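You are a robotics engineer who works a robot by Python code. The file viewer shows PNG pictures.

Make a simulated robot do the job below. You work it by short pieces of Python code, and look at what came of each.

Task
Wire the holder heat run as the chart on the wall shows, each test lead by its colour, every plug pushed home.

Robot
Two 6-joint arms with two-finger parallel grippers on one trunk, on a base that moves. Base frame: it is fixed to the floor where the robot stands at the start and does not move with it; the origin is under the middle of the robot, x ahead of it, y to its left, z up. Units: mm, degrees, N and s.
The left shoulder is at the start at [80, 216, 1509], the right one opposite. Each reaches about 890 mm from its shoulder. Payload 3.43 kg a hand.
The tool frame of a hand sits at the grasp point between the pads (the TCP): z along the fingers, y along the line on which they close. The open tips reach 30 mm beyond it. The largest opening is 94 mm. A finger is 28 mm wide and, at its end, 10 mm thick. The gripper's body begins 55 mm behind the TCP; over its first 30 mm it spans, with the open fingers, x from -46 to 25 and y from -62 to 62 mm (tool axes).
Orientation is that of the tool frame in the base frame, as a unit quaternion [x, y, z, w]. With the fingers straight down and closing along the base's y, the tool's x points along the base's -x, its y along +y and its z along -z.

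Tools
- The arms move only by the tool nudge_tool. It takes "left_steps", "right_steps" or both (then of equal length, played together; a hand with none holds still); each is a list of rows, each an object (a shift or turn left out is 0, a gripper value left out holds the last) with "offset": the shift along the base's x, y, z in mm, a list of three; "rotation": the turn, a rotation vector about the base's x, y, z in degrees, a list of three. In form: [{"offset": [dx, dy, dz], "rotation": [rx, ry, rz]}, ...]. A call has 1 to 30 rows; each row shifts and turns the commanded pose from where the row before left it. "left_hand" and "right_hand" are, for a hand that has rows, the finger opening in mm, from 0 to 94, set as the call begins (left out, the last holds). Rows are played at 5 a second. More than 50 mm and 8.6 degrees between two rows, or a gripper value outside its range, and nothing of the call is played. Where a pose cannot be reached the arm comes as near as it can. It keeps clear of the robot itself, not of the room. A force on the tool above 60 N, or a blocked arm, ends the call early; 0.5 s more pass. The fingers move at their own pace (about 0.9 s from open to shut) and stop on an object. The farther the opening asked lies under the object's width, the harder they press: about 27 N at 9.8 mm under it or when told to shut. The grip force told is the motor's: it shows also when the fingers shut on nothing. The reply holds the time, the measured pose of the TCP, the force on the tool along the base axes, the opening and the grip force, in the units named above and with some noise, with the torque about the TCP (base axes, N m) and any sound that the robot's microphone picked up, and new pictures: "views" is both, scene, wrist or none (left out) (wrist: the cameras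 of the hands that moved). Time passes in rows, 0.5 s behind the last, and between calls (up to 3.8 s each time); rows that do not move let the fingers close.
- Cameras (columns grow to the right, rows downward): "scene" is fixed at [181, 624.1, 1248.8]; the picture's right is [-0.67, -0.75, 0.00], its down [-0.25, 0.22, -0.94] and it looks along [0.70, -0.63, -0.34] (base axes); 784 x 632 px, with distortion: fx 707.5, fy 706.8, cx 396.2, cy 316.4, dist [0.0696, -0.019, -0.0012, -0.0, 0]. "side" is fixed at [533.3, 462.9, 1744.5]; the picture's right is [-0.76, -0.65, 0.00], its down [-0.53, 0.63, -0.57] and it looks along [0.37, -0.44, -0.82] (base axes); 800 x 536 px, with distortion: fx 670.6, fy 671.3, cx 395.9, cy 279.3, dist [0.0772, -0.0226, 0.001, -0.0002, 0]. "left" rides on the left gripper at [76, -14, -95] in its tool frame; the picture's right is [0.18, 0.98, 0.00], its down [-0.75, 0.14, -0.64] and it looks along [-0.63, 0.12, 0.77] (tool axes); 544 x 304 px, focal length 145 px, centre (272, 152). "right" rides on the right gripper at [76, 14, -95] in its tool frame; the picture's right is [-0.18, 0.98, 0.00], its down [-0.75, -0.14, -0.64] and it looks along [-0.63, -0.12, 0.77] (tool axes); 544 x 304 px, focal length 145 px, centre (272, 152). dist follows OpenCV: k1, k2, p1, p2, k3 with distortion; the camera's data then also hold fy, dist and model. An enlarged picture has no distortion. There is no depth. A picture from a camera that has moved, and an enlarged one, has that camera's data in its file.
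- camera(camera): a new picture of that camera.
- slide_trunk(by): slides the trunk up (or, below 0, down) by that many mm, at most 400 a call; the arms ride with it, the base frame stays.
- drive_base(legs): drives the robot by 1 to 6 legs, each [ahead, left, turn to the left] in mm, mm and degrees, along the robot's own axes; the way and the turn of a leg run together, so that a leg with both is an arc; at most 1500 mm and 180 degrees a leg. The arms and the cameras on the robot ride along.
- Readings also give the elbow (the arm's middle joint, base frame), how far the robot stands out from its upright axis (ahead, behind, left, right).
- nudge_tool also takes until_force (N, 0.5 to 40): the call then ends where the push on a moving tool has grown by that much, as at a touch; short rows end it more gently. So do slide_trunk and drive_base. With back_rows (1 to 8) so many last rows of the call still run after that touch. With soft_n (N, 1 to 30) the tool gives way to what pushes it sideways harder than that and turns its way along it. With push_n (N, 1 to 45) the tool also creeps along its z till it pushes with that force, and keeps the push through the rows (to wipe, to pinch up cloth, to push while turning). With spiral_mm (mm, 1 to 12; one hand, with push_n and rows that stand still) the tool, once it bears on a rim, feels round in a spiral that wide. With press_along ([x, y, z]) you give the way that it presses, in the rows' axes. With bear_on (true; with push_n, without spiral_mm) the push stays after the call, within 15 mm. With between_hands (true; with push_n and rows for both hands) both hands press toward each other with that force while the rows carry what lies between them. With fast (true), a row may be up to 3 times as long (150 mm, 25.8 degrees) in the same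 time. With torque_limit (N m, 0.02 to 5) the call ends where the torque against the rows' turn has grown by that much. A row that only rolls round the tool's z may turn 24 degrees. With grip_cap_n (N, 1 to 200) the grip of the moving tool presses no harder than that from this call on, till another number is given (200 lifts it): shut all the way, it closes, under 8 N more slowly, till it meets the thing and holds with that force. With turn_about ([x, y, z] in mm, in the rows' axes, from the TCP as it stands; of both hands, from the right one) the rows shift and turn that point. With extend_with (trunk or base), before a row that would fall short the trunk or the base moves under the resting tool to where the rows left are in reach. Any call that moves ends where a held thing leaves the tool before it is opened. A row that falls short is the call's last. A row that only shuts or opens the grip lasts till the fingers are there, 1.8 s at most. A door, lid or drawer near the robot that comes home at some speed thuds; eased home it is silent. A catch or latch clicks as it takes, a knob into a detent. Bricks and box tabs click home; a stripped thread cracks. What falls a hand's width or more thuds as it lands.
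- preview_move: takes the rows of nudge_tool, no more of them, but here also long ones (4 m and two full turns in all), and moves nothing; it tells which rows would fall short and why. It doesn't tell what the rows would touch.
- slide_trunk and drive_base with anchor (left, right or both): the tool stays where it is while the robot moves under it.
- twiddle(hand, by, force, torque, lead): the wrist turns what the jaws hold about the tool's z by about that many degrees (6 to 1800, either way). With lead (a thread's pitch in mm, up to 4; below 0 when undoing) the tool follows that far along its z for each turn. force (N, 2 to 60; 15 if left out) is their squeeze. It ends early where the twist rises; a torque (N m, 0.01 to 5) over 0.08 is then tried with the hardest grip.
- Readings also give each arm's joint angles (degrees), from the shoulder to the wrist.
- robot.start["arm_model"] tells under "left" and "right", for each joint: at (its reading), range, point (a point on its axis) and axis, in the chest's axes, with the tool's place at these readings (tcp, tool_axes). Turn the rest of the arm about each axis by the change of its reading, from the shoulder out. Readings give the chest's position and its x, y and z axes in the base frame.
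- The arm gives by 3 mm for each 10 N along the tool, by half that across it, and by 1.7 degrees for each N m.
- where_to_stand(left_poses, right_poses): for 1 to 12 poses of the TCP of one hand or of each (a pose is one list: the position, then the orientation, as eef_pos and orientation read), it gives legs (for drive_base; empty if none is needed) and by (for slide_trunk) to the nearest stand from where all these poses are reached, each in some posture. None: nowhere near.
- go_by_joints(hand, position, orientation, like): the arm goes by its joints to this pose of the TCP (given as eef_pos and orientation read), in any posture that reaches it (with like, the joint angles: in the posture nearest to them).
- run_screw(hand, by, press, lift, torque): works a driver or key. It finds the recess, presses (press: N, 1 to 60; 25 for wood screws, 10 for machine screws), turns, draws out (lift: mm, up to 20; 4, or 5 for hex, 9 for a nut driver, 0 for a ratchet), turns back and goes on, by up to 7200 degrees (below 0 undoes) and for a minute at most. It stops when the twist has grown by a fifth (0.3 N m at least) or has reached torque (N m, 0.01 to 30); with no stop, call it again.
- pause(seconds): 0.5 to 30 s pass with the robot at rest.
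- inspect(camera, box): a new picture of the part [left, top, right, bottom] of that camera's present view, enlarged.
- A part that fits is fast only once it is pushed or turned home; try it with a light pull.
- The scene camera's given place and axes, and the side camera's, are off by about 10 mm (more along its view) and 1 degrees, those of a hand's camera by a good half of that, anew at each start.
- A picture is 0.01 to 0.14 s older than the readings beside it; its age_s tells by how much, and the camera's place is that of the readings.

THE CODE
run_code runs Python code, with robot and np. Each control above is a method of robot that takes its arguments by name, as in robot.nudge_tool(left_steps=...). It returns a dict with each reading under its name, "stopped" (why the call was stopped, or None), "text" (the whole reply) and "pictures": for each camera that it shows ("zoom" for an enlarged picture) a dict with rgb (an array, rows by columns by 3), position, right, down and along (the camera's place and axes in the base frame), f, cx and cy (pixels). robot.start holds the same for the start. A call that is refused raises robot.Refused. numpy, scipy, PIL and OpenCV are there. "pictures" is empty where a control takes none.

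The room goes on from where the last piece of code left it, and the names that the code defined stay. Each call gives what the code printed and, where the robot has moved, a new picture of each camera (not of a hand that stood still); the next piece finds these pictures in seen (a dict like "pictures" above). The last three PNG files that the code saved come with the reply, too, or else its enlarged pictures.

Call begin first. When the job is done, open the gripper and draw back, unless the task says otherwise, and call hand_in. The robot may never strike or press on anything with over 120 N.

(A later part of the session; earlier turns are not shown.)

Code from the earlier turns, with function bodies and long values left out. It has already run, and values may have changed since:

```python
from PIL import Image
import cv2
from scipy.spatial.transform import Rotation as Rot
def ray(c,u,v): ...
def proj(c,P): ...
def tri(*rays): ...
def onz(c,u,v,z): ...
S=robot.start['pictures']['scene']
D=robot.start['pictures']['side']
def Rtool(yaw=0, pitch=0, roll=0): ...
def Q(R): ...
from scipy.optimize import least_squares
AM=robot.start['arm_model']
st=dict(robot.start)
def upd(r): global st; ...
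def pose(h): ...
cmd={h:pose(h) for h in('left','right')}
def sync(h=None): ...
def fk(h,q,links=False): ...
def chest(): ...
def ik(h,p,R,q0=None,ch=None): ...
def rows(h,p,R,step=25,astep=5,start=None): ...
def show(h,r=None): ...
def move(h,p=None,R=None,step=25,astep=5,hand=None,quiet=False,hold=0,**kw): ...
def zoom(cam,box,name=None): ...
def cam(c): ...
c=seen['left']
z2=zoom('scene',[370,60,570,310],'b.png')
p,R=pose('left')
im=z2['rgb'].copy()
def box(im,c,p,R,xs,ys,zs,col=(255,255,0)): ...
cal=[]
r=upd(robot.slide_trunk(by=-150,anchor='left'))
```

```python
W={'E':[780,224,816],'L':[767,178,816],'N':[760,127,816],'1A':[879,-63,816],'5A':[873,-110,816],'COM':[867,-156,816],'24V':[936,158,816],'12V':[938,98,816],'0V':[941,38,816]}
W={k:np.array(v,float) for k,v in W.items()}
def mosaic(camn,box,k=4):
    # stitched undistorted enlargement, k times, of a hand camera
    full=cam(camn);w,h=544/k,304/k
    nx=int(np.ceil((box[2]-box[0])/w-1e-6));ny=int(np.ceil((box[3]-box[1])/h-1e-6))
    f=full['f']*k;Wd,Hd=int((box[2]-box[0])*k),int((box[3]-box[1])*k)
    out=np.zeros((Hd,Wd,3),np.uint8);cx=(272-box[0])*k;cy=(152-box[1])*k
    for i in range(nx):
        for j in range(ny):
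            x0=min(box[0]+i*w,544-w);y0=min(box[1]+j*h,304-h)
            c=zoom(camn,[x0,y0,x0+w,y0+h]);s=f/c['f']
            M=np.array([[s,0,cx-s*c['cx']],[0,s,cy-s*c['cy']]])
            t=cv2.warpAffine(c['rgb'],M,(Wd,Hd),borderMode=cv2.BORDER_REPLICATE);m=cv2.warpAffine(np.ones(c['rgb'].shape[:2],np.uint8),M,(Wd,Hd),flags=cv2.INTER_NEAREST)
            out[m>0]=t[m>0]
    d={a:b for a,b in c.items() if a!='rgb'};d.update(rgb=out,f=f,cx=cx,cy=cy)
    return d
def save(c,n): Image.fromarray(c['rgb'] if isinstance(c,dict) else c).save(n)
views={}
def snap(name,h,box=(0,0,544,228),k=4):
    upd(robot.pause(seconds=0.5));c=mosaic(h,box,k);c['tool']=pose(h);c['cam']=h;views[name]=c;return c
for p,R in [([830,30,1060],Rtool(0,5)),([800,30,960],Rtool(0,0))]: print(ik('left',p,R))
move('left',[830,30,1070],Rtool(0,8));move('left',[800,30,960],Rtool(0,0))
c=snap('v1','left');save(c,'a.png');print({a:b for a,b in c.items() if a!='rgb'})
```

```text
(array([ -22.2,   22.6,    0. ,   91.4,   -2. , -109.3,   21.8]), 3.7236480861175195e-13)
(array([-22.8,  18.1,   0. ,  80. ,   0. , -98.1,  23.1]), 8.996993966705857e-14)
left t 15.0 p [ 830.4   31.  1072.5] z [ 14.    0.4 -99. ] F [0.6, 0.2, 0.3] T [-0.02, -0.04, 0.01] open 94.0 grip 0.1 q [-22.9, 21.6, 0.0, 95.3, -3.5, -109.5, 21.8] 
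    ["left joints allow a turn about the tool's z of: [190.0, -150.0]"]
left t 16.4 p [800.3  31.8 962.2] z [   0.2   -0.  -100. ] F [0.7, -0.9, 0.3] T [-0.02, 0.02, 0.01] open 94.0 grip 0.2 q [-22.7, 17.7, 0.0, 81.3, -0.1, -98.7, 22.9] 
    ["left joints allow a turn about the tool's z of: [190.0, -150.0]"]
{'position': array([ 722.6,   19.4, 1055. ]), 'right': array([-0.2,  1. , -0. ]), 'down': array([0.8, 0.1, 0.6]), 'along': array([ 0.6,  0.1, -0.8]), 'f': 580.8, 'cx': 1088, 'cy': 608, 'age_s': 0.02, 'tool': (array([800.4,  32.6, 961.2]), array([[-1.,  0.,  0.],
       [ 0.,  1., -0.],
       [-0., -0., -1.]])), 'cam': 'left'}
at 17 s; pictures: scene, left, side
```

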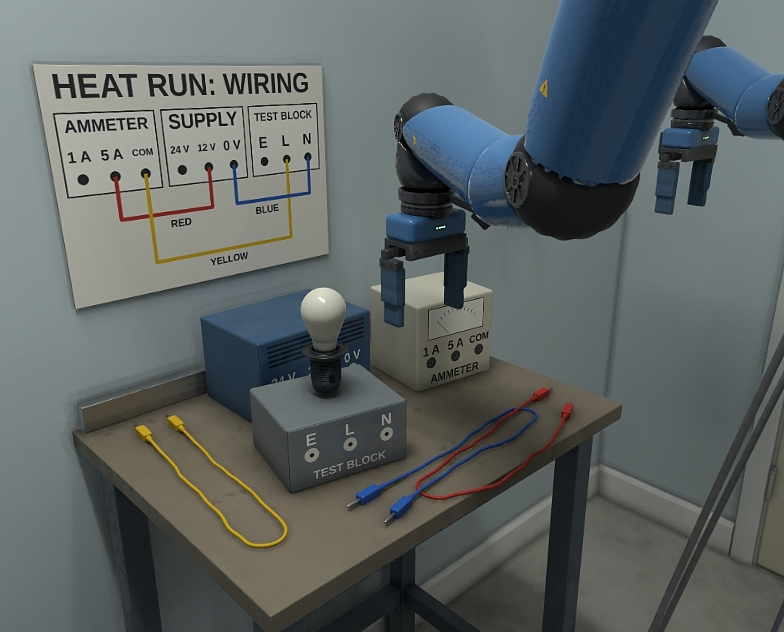

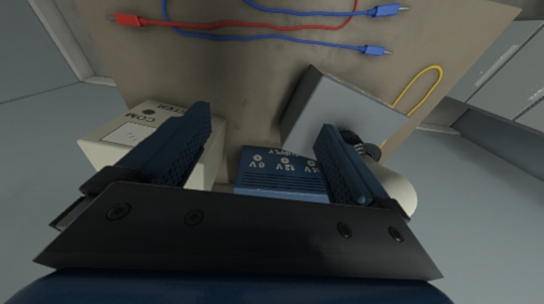

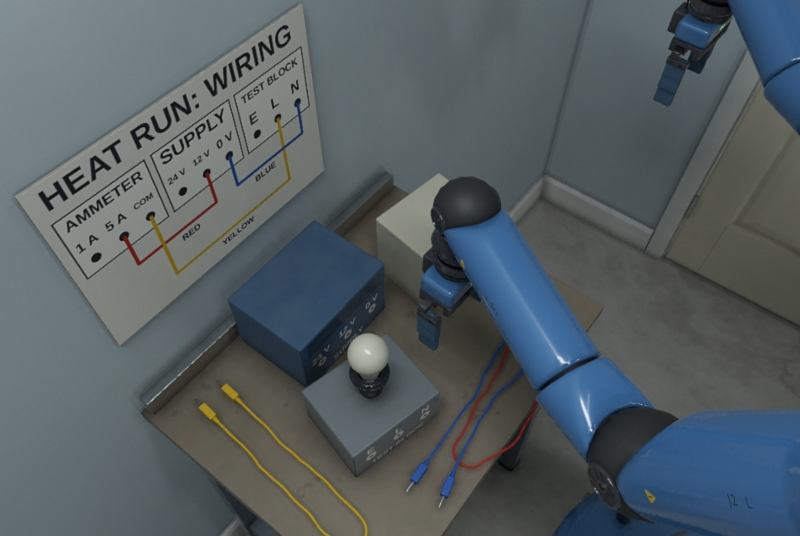

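View /workdir/runs/start0/a.png

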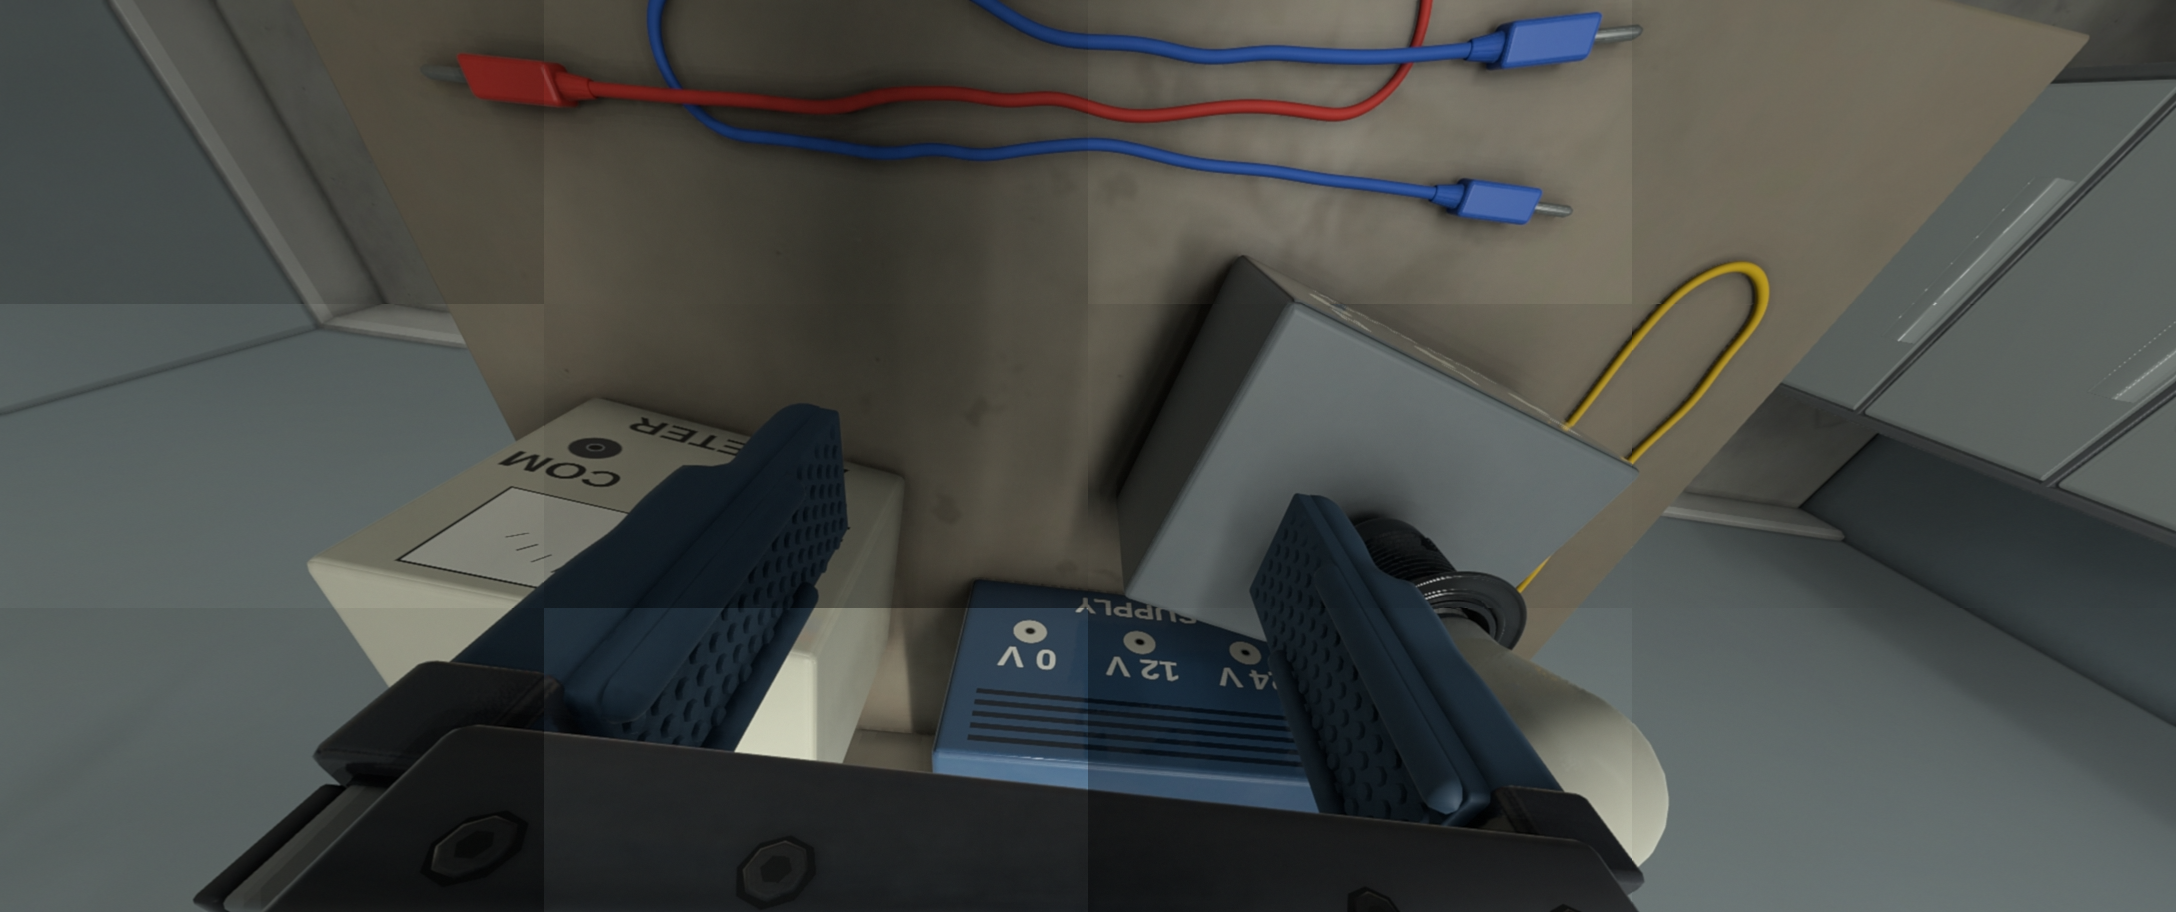

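```python
def fixsnap(name,h='left'):
    p,R=pose(h);out={}
    for cn in('scene','side'):
        c0=S if cn=='scene' else D
        u=proj(c0,p+R@np.array([0,0,-20.]));hw=95
        x0=np.clip(u[0]-hw,0,c0['rgb'].shape[1]-2*hw);y0=np.clip(u[1]-hw*.8,0,c0['rgb'].shape[0]-1.6*hw)
        c=zoom(cn,[x0,y0,x0+2*hw,y0+1.6*hw]);c['tool']=(p,R);c['cam']=cn;views[name+cn]=c
fixsnap('v1')
move('left',[760,-60,950],Rtool(-15,5),quiet=True);save(snap('v2','left'),'v2.png');fixsnap('v2')
move('left',[690,20,930],Rtool(35,5),quiet=True);save(snap('v3','left'),'v3.png');fixsnap('v3')
move('left',[680,200,930],Rtool(-30,5),quiet=True);save(snap('v4','left'),'v4.png');fixsnap('v4')
for k in('v1','v2','v3','v4'):
    c=views[k];p,R=c['tool'];print(k,p,R.T@(c['position']-p),1000*R.T@c['along'],1000*R.T@c['right'])
```

```text
v1 [800.4  32.6 961.2] [ 77.4 -13.5 -94.1] [-631.8  120.4  765.7] [184.6 982.7  -2.2]
v2 [757.8 -62.8 947.1] [ 77.  -12.2 -95.8] [-631.3  118.7  766.4] [184.7 982.8  -0. ]
v3 [690.1  20.1 929.7] [ 75.9 -13.8 -95.6] [-630.5  117.6  767.1] [184.4 983.    1. ]
v4 [680.8 201.8 928.1] [ 77.  -14.1 -94.9] [-628.2  117.3  769.1] [183.6 983.    0.1]
at 25 s; pictures: scene, left, side
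```

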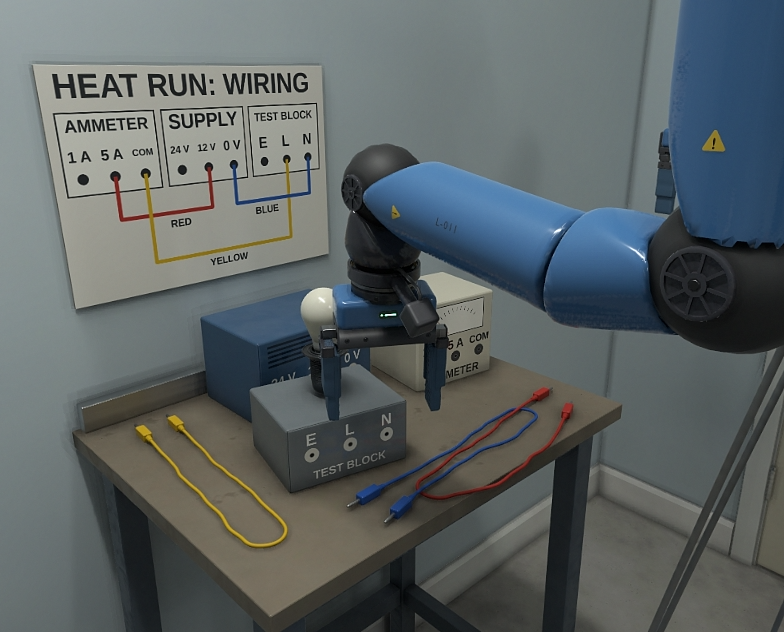

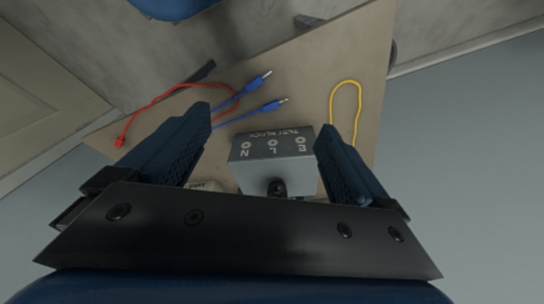

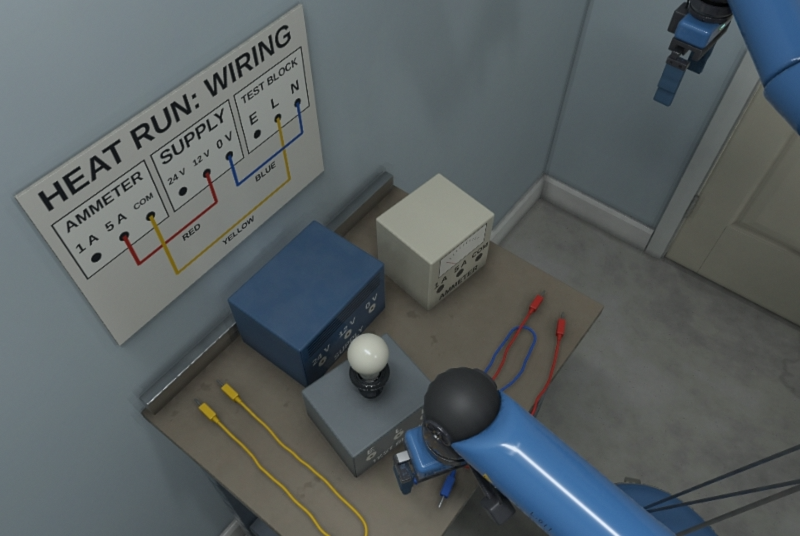

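View /workdir/runs/start0/v2.png

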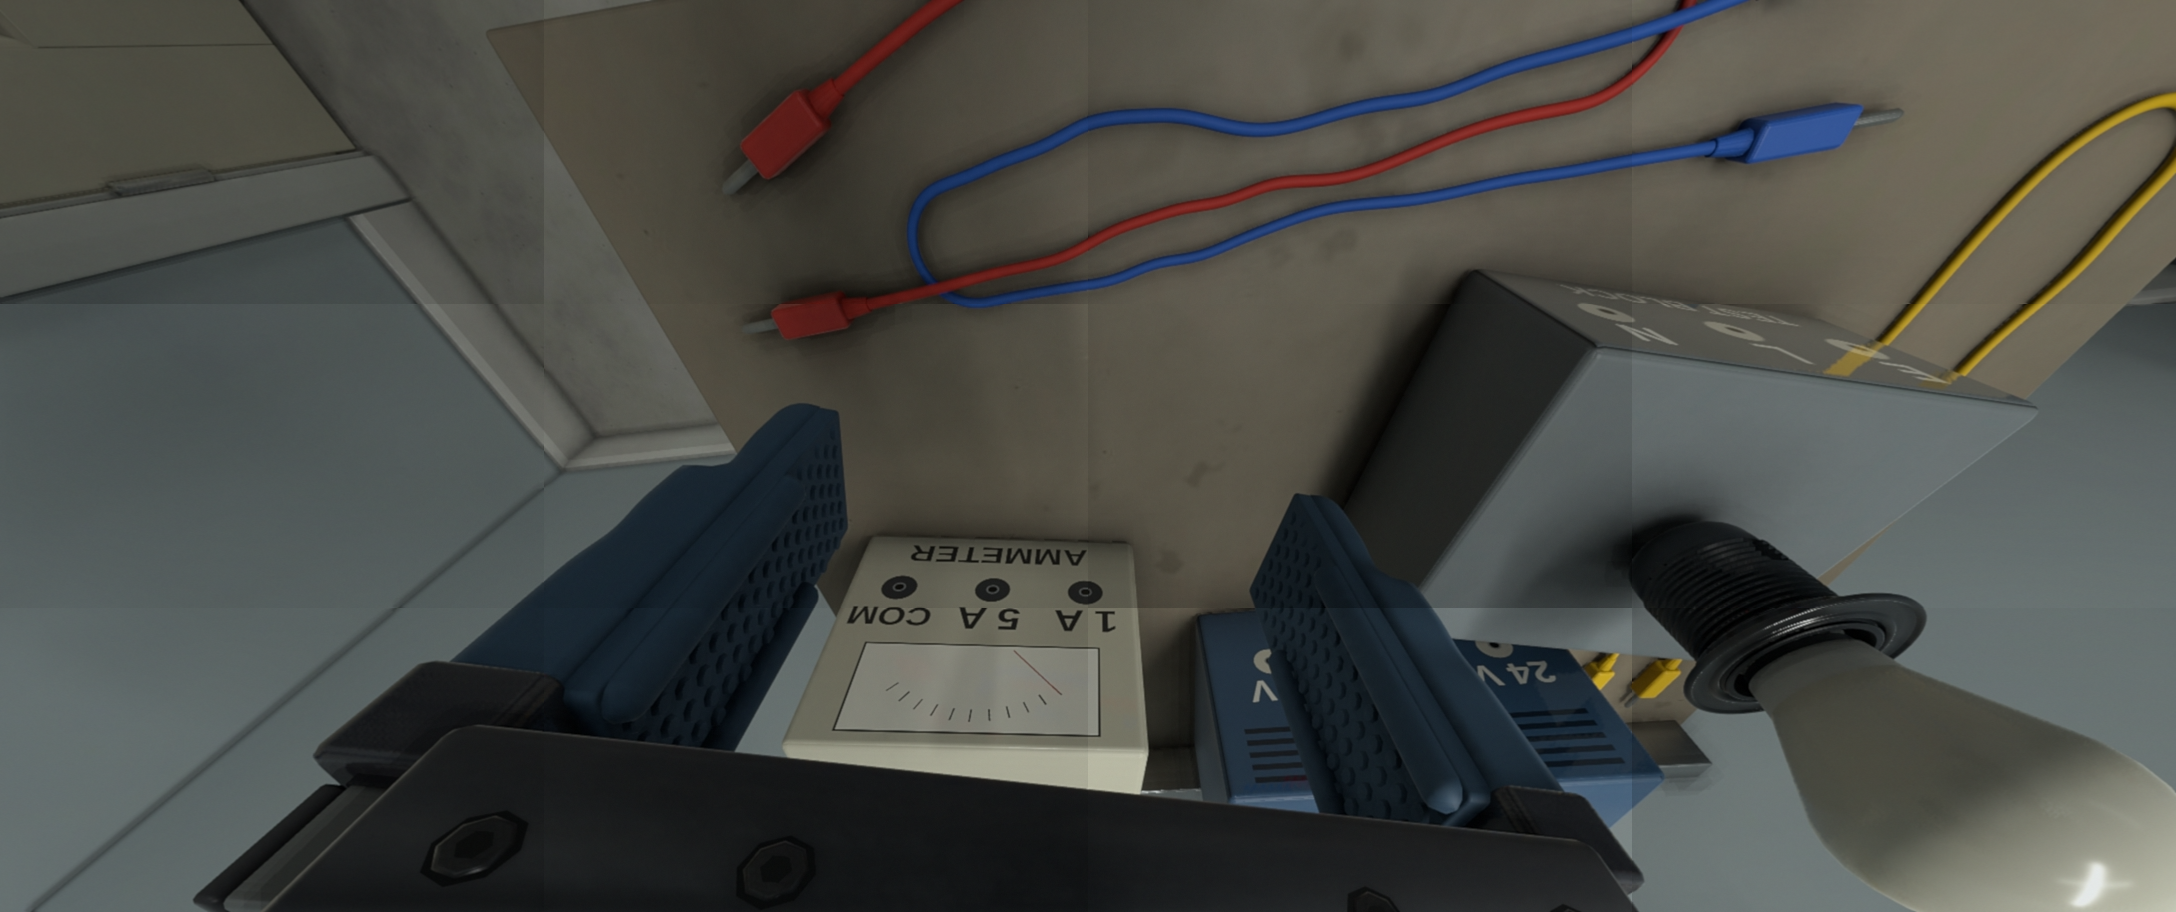

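View /workdir/runs/start0/v3.png

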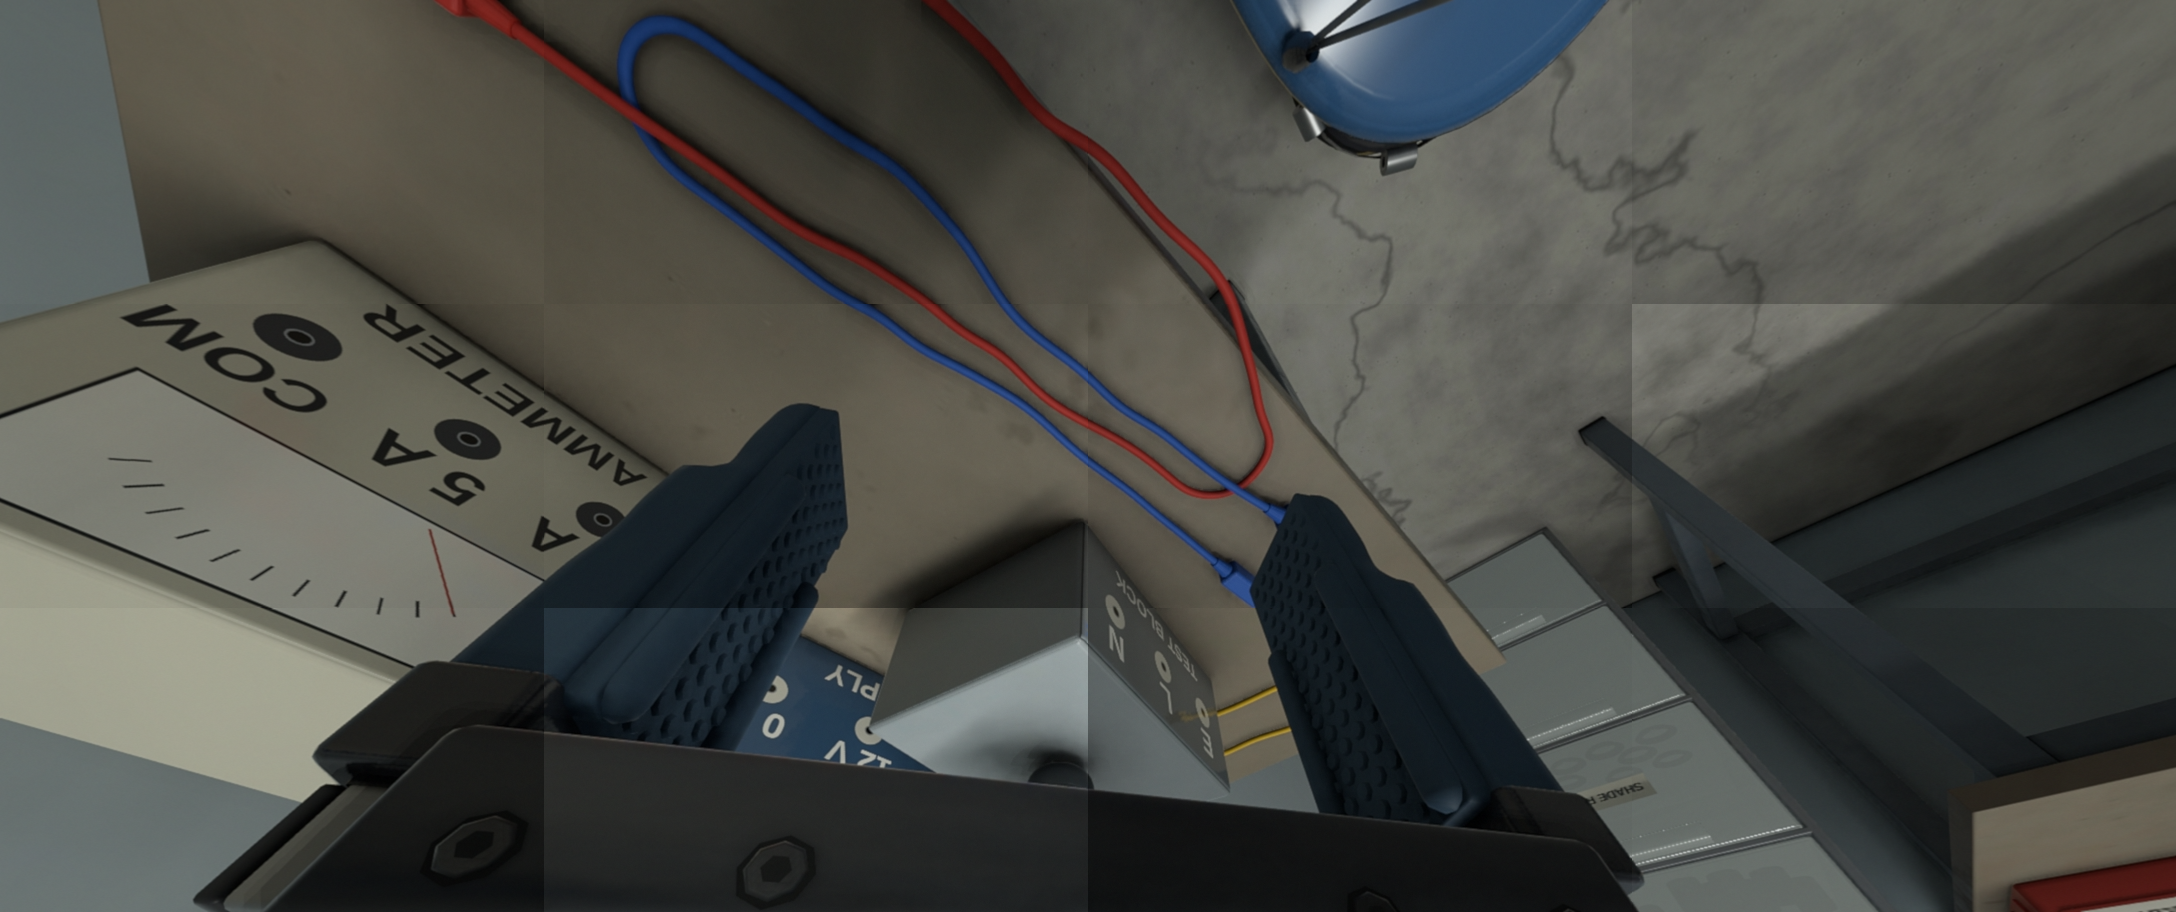

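View /workdir/runs/start0/v4.png

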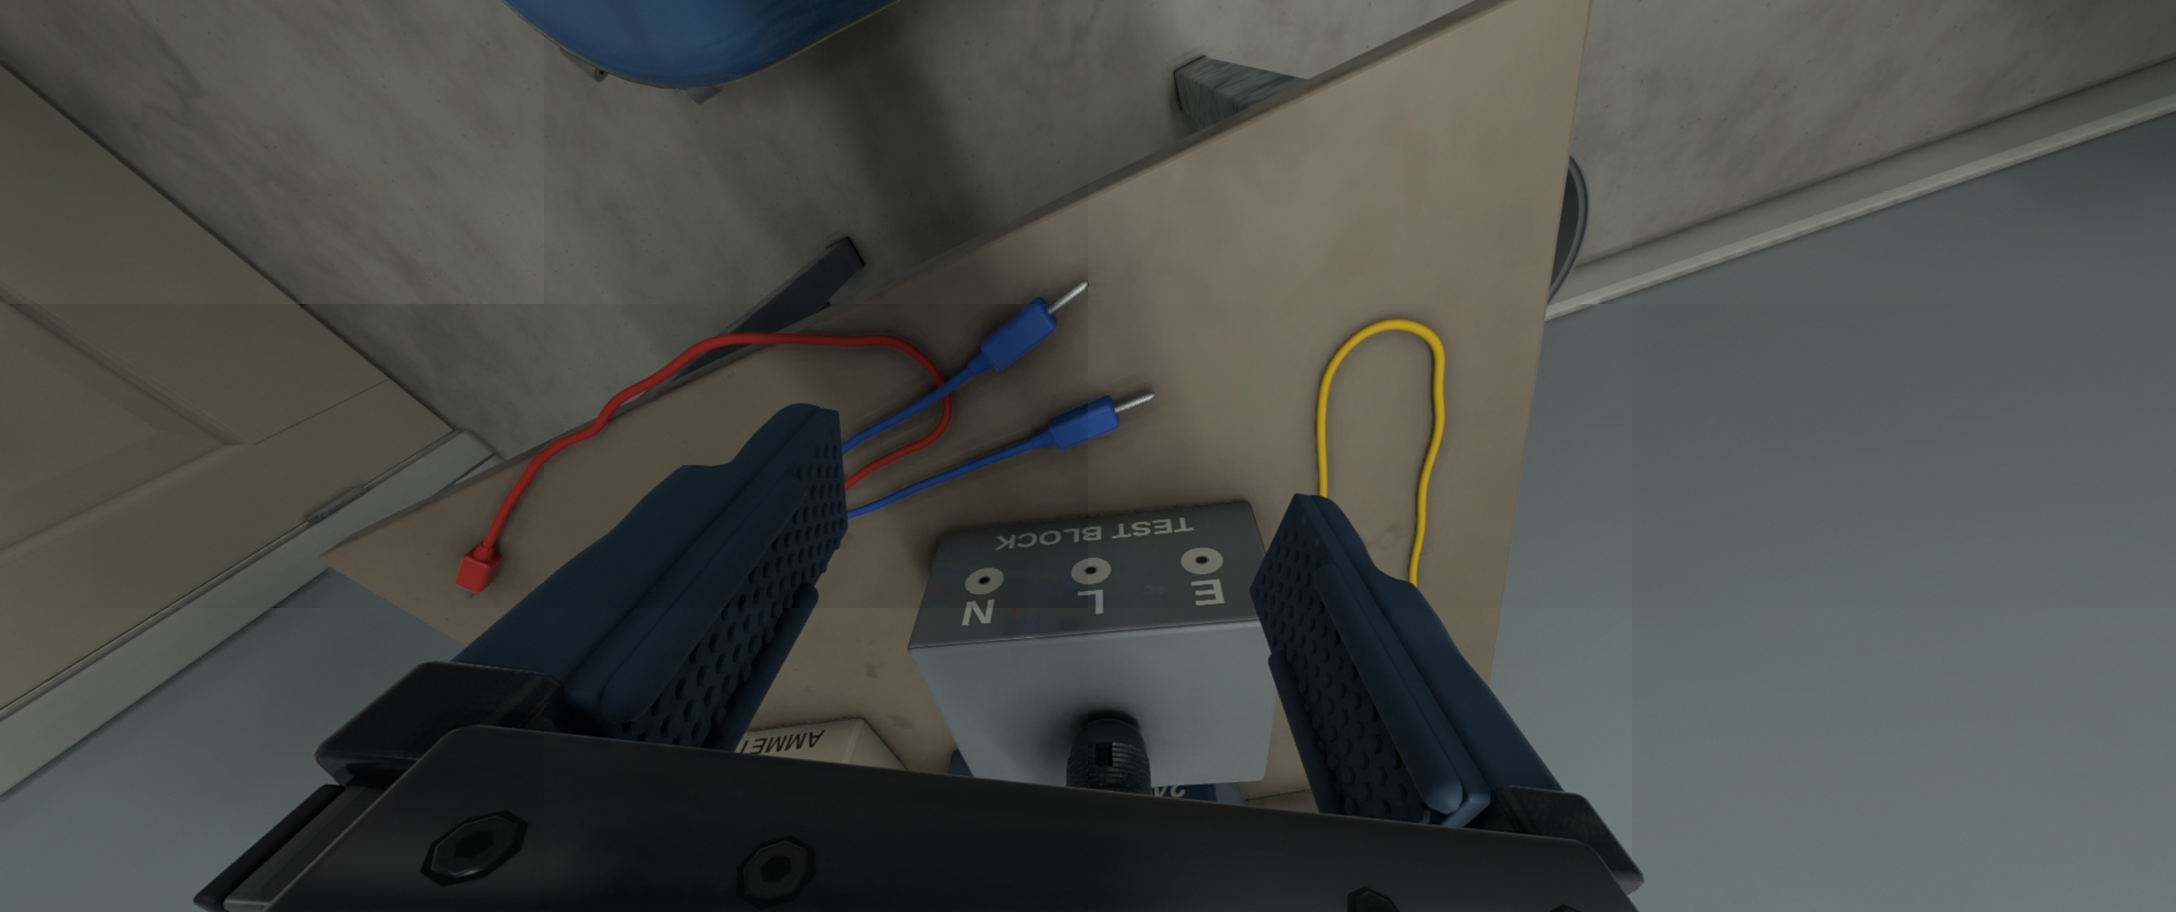

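```python
for n,cn,b in [('sA','scene',[230,260,520,500]),('sB','scene',[330,360,620,560]),('dA','side',[280,200,520,400]),('dB','side',[380,280,620,520]),('sC','scene',[110,390,330,570])]:
    c=zoom(cn,b);c['cam']=cn;views[n]=c
views['S']=dict(S,cam='scene');views['D']=dict(D,cam='side')
obs={
'v1':{'0V':(1030,631),'12V':(1139,642),'24V':(1245,652),'COM':(595,447),'tb_tfr':(1296,303),'tb_bfr':(1243,256),'tb_tbr':(1125,596),'tb_tfl':(1638,468),'am_tfr':(308,565),'am_bfr':(597,398),'am_bfl':(903,476),'am_tfl':(812,655),'su_bfr':(975,580),'su_tfr':(934,748),'tabFL':(2089,37),'b1tip':(1572,211),'b2tip':(1642,31),'r1tip':(422,71),'spot':(976,409)},
'v2':{'COM':(899,587),'5A':(992,589),'1A':(1085,592),'N':(1603,313),'L':(1733,332),'E':(1857,349),'tb_tfr':(1599,347),'tb_bfr':(1476,270),'tb_tfl':(2037,408),'am_tfr':(783,745),'am_tfl':(1148,751),'am_bfr':(872,536),'am_bfl':(1132,543),'su_bfr':(1196,616),'su_tfl':(1662,775),'tabFR':(487,33),'b1tip':(1903,113),'r1tip':(744,329),'r2tip':(724,192),'spot':(1200,473),'24V':(1495,645)},
'v3':{'COM':(298,337),'5A':(467,439),'1A':(602,519),'N':(1115,611),'L':(1163,667),'E':(1203,712),'12V':(870,730),'0V':(773,689),'tb_tfr':(1082,637),'tb_bfr':(1084,521),'tb_tbr':(871,726),'tb_tfl':(1229,790),'am_bfr':(318,239),'tabFL':(1505,660)},
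'v4':{'N':(984,580),'L':(1091,570),'E':(1202,560),'tb_tfr':(909,648),'tb_bfr':(943,532),'tb_bfl':(1249,501),'tb_tbl':(1265,779),'b1tip':(1154,396),'b2tip':(1087,284),'am_bfl':(862,718),'spot':(871,669)},
'sA':{'E':(224,517),'L':(326,488),'N':(422,461),'1A':(541,272),'5A':(605,253),'COM':(666,236),'tb_tfl':(161,455),'tb_tfr':(473,373),'tb_tbl':(61,343),'tb_tbr':(352,277),'tb_bfl':(167,617),'tb_bfr':(472,526),'am_tfl':(504,129),'am_tfr':(702,78),'am_bfl':(505,351),'am_bfr':(693,292),'am_tbl':(380,70),'su_tfl':(82,224),'su_tfr':(377,133)},
'sB':{'b1tip':(47,445),'b2tip':(148,489),'r1tip':(604,124),'r2tip':(654,159)},
'dA':{'24V':(191,433),'12V':(260,359),'0V':(324,291),'1A':(509,238),'5A':(562,194),'COM':(612,154),'su_tfl':(133,405),'su_tfr':(357,173),'su_tbr':(169,55),'su_bfr':(360,291),'am_tfl':(485,173),'am_tfr':(653,39),'am_tbl':(336,51),'am_bfl':(477,297),'tb_tbr':(364,360),'tb_tbl':(136,516),'r1tip':(786,243),'spot':(491,374)},
'dB':{'E':(110,397),'L':(172,349),'N':(232,304),'tb_tfl':(73,401),'tb_tfr':(266,255),'tb_bfl':(78,443),'b1tip':(190,476),'b2tip':(264,511),'r1tip':(502,24),'r2tip':(542,71),'tabFR':(633,59)},
'S':{'tabFR':(622,405),'tabBL':(73,432),'su_tbl':(201,317),'bulb':(323,312)},'D':{'tabBL':(142,410),'su_tbl':(229,299),'bulb':(368,354)}}
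NOM={'left':(np.array([76.6,-13.5,-95.]),None),'right':None}
def Cmat(c): return np.array([c['right'],c['down'],c['along']]).T
def corr(c,x):
    # x: shift and turn in the camera's own axes
    C=Cmat(c);d=dict(c);d['position']=c['position']+C@x[:3];C2=C@Rot.from_rotvec(np.radians(x[3:6])).as_matrix()
    d['right'],d['down'],d['along']=C2.T;return d
# mean reported left camera in tool frame
def camtool(h):
    vs=[v for v in views.values() if v['cam']==h]
    pos=np.mean([v['tool'][1].T@(v['position']-v['tool'][0]) for v in vs],0)
    M=Rot.from_matrix([v['tool'][1].T@Cmat(v) for v in vs]).mean().as_matrix()
    return {'position':pos,'right':M[:,0],'down':M[:,1],'along':M[:,2],'f':580.8,'cx':1088,'cy':608}
CT={'left':camtool('left')};CT['left']['position']=np.array([76,-14,-95.])
X={k:np.zeros(6) for k in('left','right','scene','side')}
fing=[((838,411),(1297,494)),((848,524),(1251,590))]
def BA():
    global PT,DV
    names=sorted({n for o in obs.values() for n in o});names=[n for n in names if sum(n in o for o in obs.values())>=2]
    P0=np.array([tri(*[ray(views[v],*o[n]) for v,o in obs.items() if n in o])[0] for n in names])
    hv=[v for v in obs if views[v]['cam'] in('left','right')];cams=['left','right','scene','side']
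    def f(x,det=False):
        Xc=dict(zip(cams,x[:24].reshape(4,6)));dv=dict(zip(hv,x[24:24+6*len(hv)].reshape(-1,6)));k=24+6*len(hv)
        fp=x[k:k+3];P=dict(zip(names,x[k+3:].reshape(-1,3)));res=[];D_={}
        for cn in cams: res+=list(Xc[cn]/([4]*3+[.5]*3 if cn in('left','right') else [10]*3+[1]*3))
        for v in hv: res+=list(dv[v]/([.6]*3+[.1]*3))
        for v,o in obs.items():
            c=corr(views[v],Xc[views[v]['cam']]+dv.get(v,0))
            for n,u in o.items():
                if n in P:
                    e=proj(c,P[n])-u;D_[v,n]=e;s=1.2 if n in W else 3
                    res+=list(e/s)
        ct=corr(CT['left'],Xc['left'])
        for (a,b),xx in zip(fing,fp[:2]):
            res+=list((proj(ct,[xx,-47,fp[2]])-a)/4)+list((proj(ct,[xx,47,fp[2]])-b)/4)
        res+=[(fp[0]+fp[1])/1.,(fp[2]-29.5)/1.]
        return (Xc,dv,P,fp,D_) if det else np.array(res)
    s=least_squares(f,np.r_[np.zeros(24+6*len(hv)),[11,-11,30],P0.ravel()],loss='soft_l1')
    Xc,DV,PT,fp,D_=f(s.x,True);X.update(Xc)
    np.set_printoptions(precision=2);print(X,DV,fp,s.cost);np.set_printoptions(precision=1)
    print({k:e for k,e in D_.items() if np.linalg.norm(e)>3.5})
    for n in names: print(n,PT[n])
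BA()
```

```text
{'left': array([ 3.28,  0.89, 17.86,  0.09,  0.51, -0.22]), 'right': array([-0., -0., -0.,  0.,  0.,  0.]), 'scene': array([ 2.98, 11.35,  3.22, -0.18, -0.64, -0.46]), 'side': array([-5.28,  0.48,  7.22, -0.03,  0.04, -0.31])} {'v1': array([ 0.02, -0.03, -0.5 ,  0.01, -0.02, -0.05]), 'v2': array([ 0.07, -0.01,  0.04,  0.02,  0.  ,  0.02]), 'v3': array([-0.1 , -0.73,  0.17,  0.04,  0.01,  0.03]), 'v4': array([ 0.31,  0.41, -0.02, -0.04,  0.03,  0.  ])} [ 13.47 -12.89  29.19] 18.225809659174608
{('dA', 'su_bfr'): array([-0.7, -3.7])}
0V [952.4  36.  804.8]
12V [949.4  96.9 804.5]
1A [891.  -68.4 804.3]
24V [946.2 159.  804.2]
5A [ 886.3 -116.2  804.5]
COM [ 881.8 -163.8  804.1]
E [787.4 222.5 803.7]
L [778.1 173.3 803.9]
N [768.6 124.  803.6]
am_bfl [894.1 -42.7 762. ]
am_bfr [ 882.2 -190.5  758.9]
am_tbl [1020.1  -54.8  897.5]
am_tfl [894.6 -42.1 896.5]
am_tfr [ 880.6 -187.5  898.2]
b1tip [724.2 219.1 765.7]
b2tip [675.1 206.  765.2]
bulb [844.  160.4 951.1]
r1tip [ 765.9 -206.4  764.1]
r2tip [ 718.2 -188.9  766.2]
spot [852.2  -6.9 759.4]
su_bfr [956.6  -0.9 760.8]
su_tbl [1091.3  201.6  885.9]
su_tfl [945.7 194.2 886.3]
su_tfr [955.8  -0.6 886.1]
tabBL [1122.8  385.1  752.7]
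tabFL [644.8 366.1 758.3]
tabFR [ 672.4 -249.   758.1]
tb_bfl [794.1 249.7 761. ]
tb_bfr [764.   97.2 761.5]
tb_tbl [916.7 226.9 842.8]
tb_tbr [887.9  72.3 842.2]
tb_tfl [793.3 248.9 841.5]
tb_tfr [764.1  97.4 842.2]
at 25 s; pictures: 096_zoom.png, 097_zoom.png, 098_zoom.png
```

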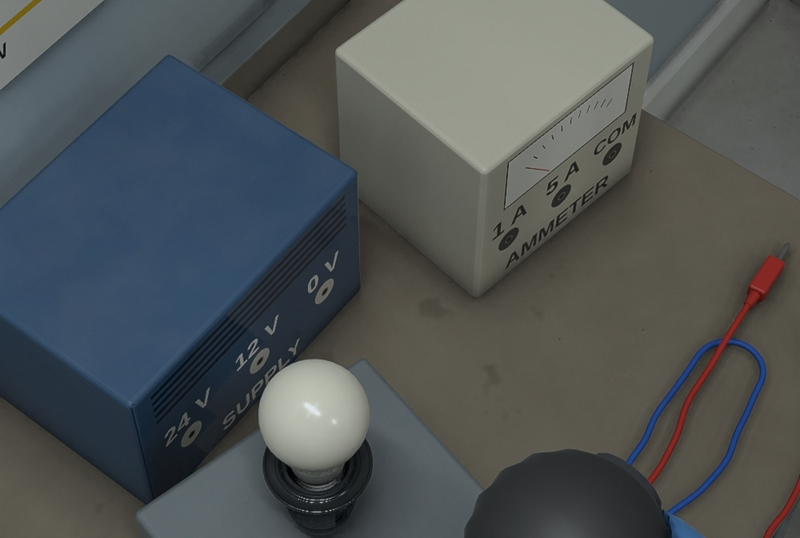

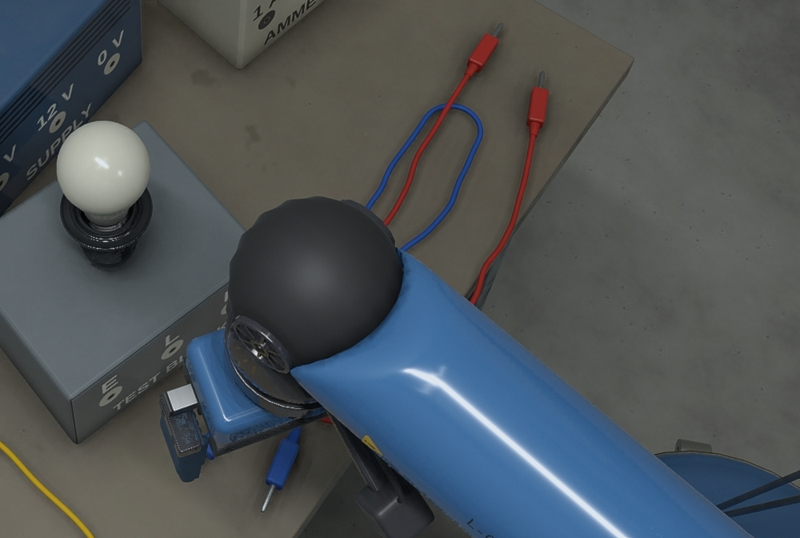

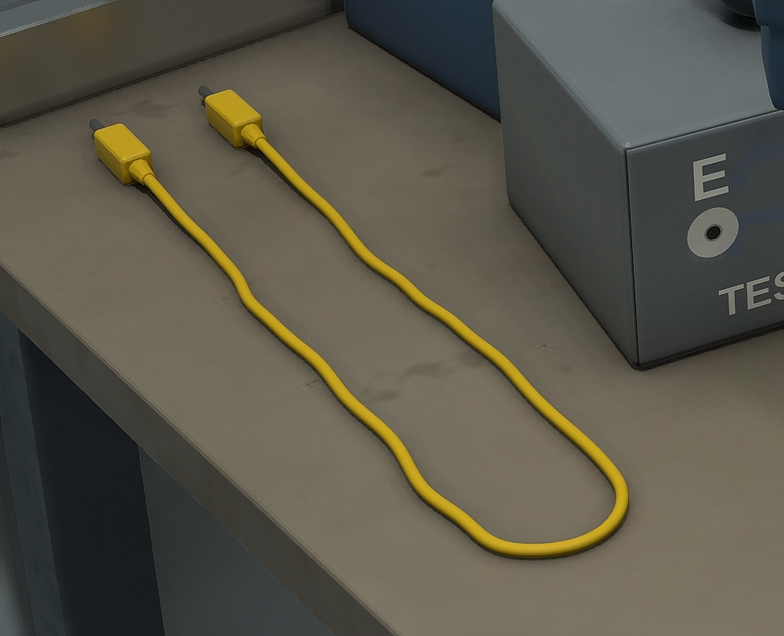

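```python
def cc(c,cn=None): return corr(c,X[cn or c['cam']])
ims=[]
for n in('v1scene','v3scene','v4scene','v1side','v2side','v4side'):
    c=cc(views[n]);p,R=views[n]['tool'];im=c['rgb'].copy()
    box(im,c,p,R,(-14,14),(47,57),(0,30),(255,0,0));box(im,c,p,R,(-14,14),(-57,-47),(0,30),(255,0,0))
    box(im,c,p,R,(-20,20),(-50,50),(-85,-66))
    ims.append(cv2.resize(im,(660,530)))
save(np.vstack([np.hstack(ims[:3]),np.hstack(ims[3:])]),'a.png')
```

```text
at 25 s; pictures: a.png
```

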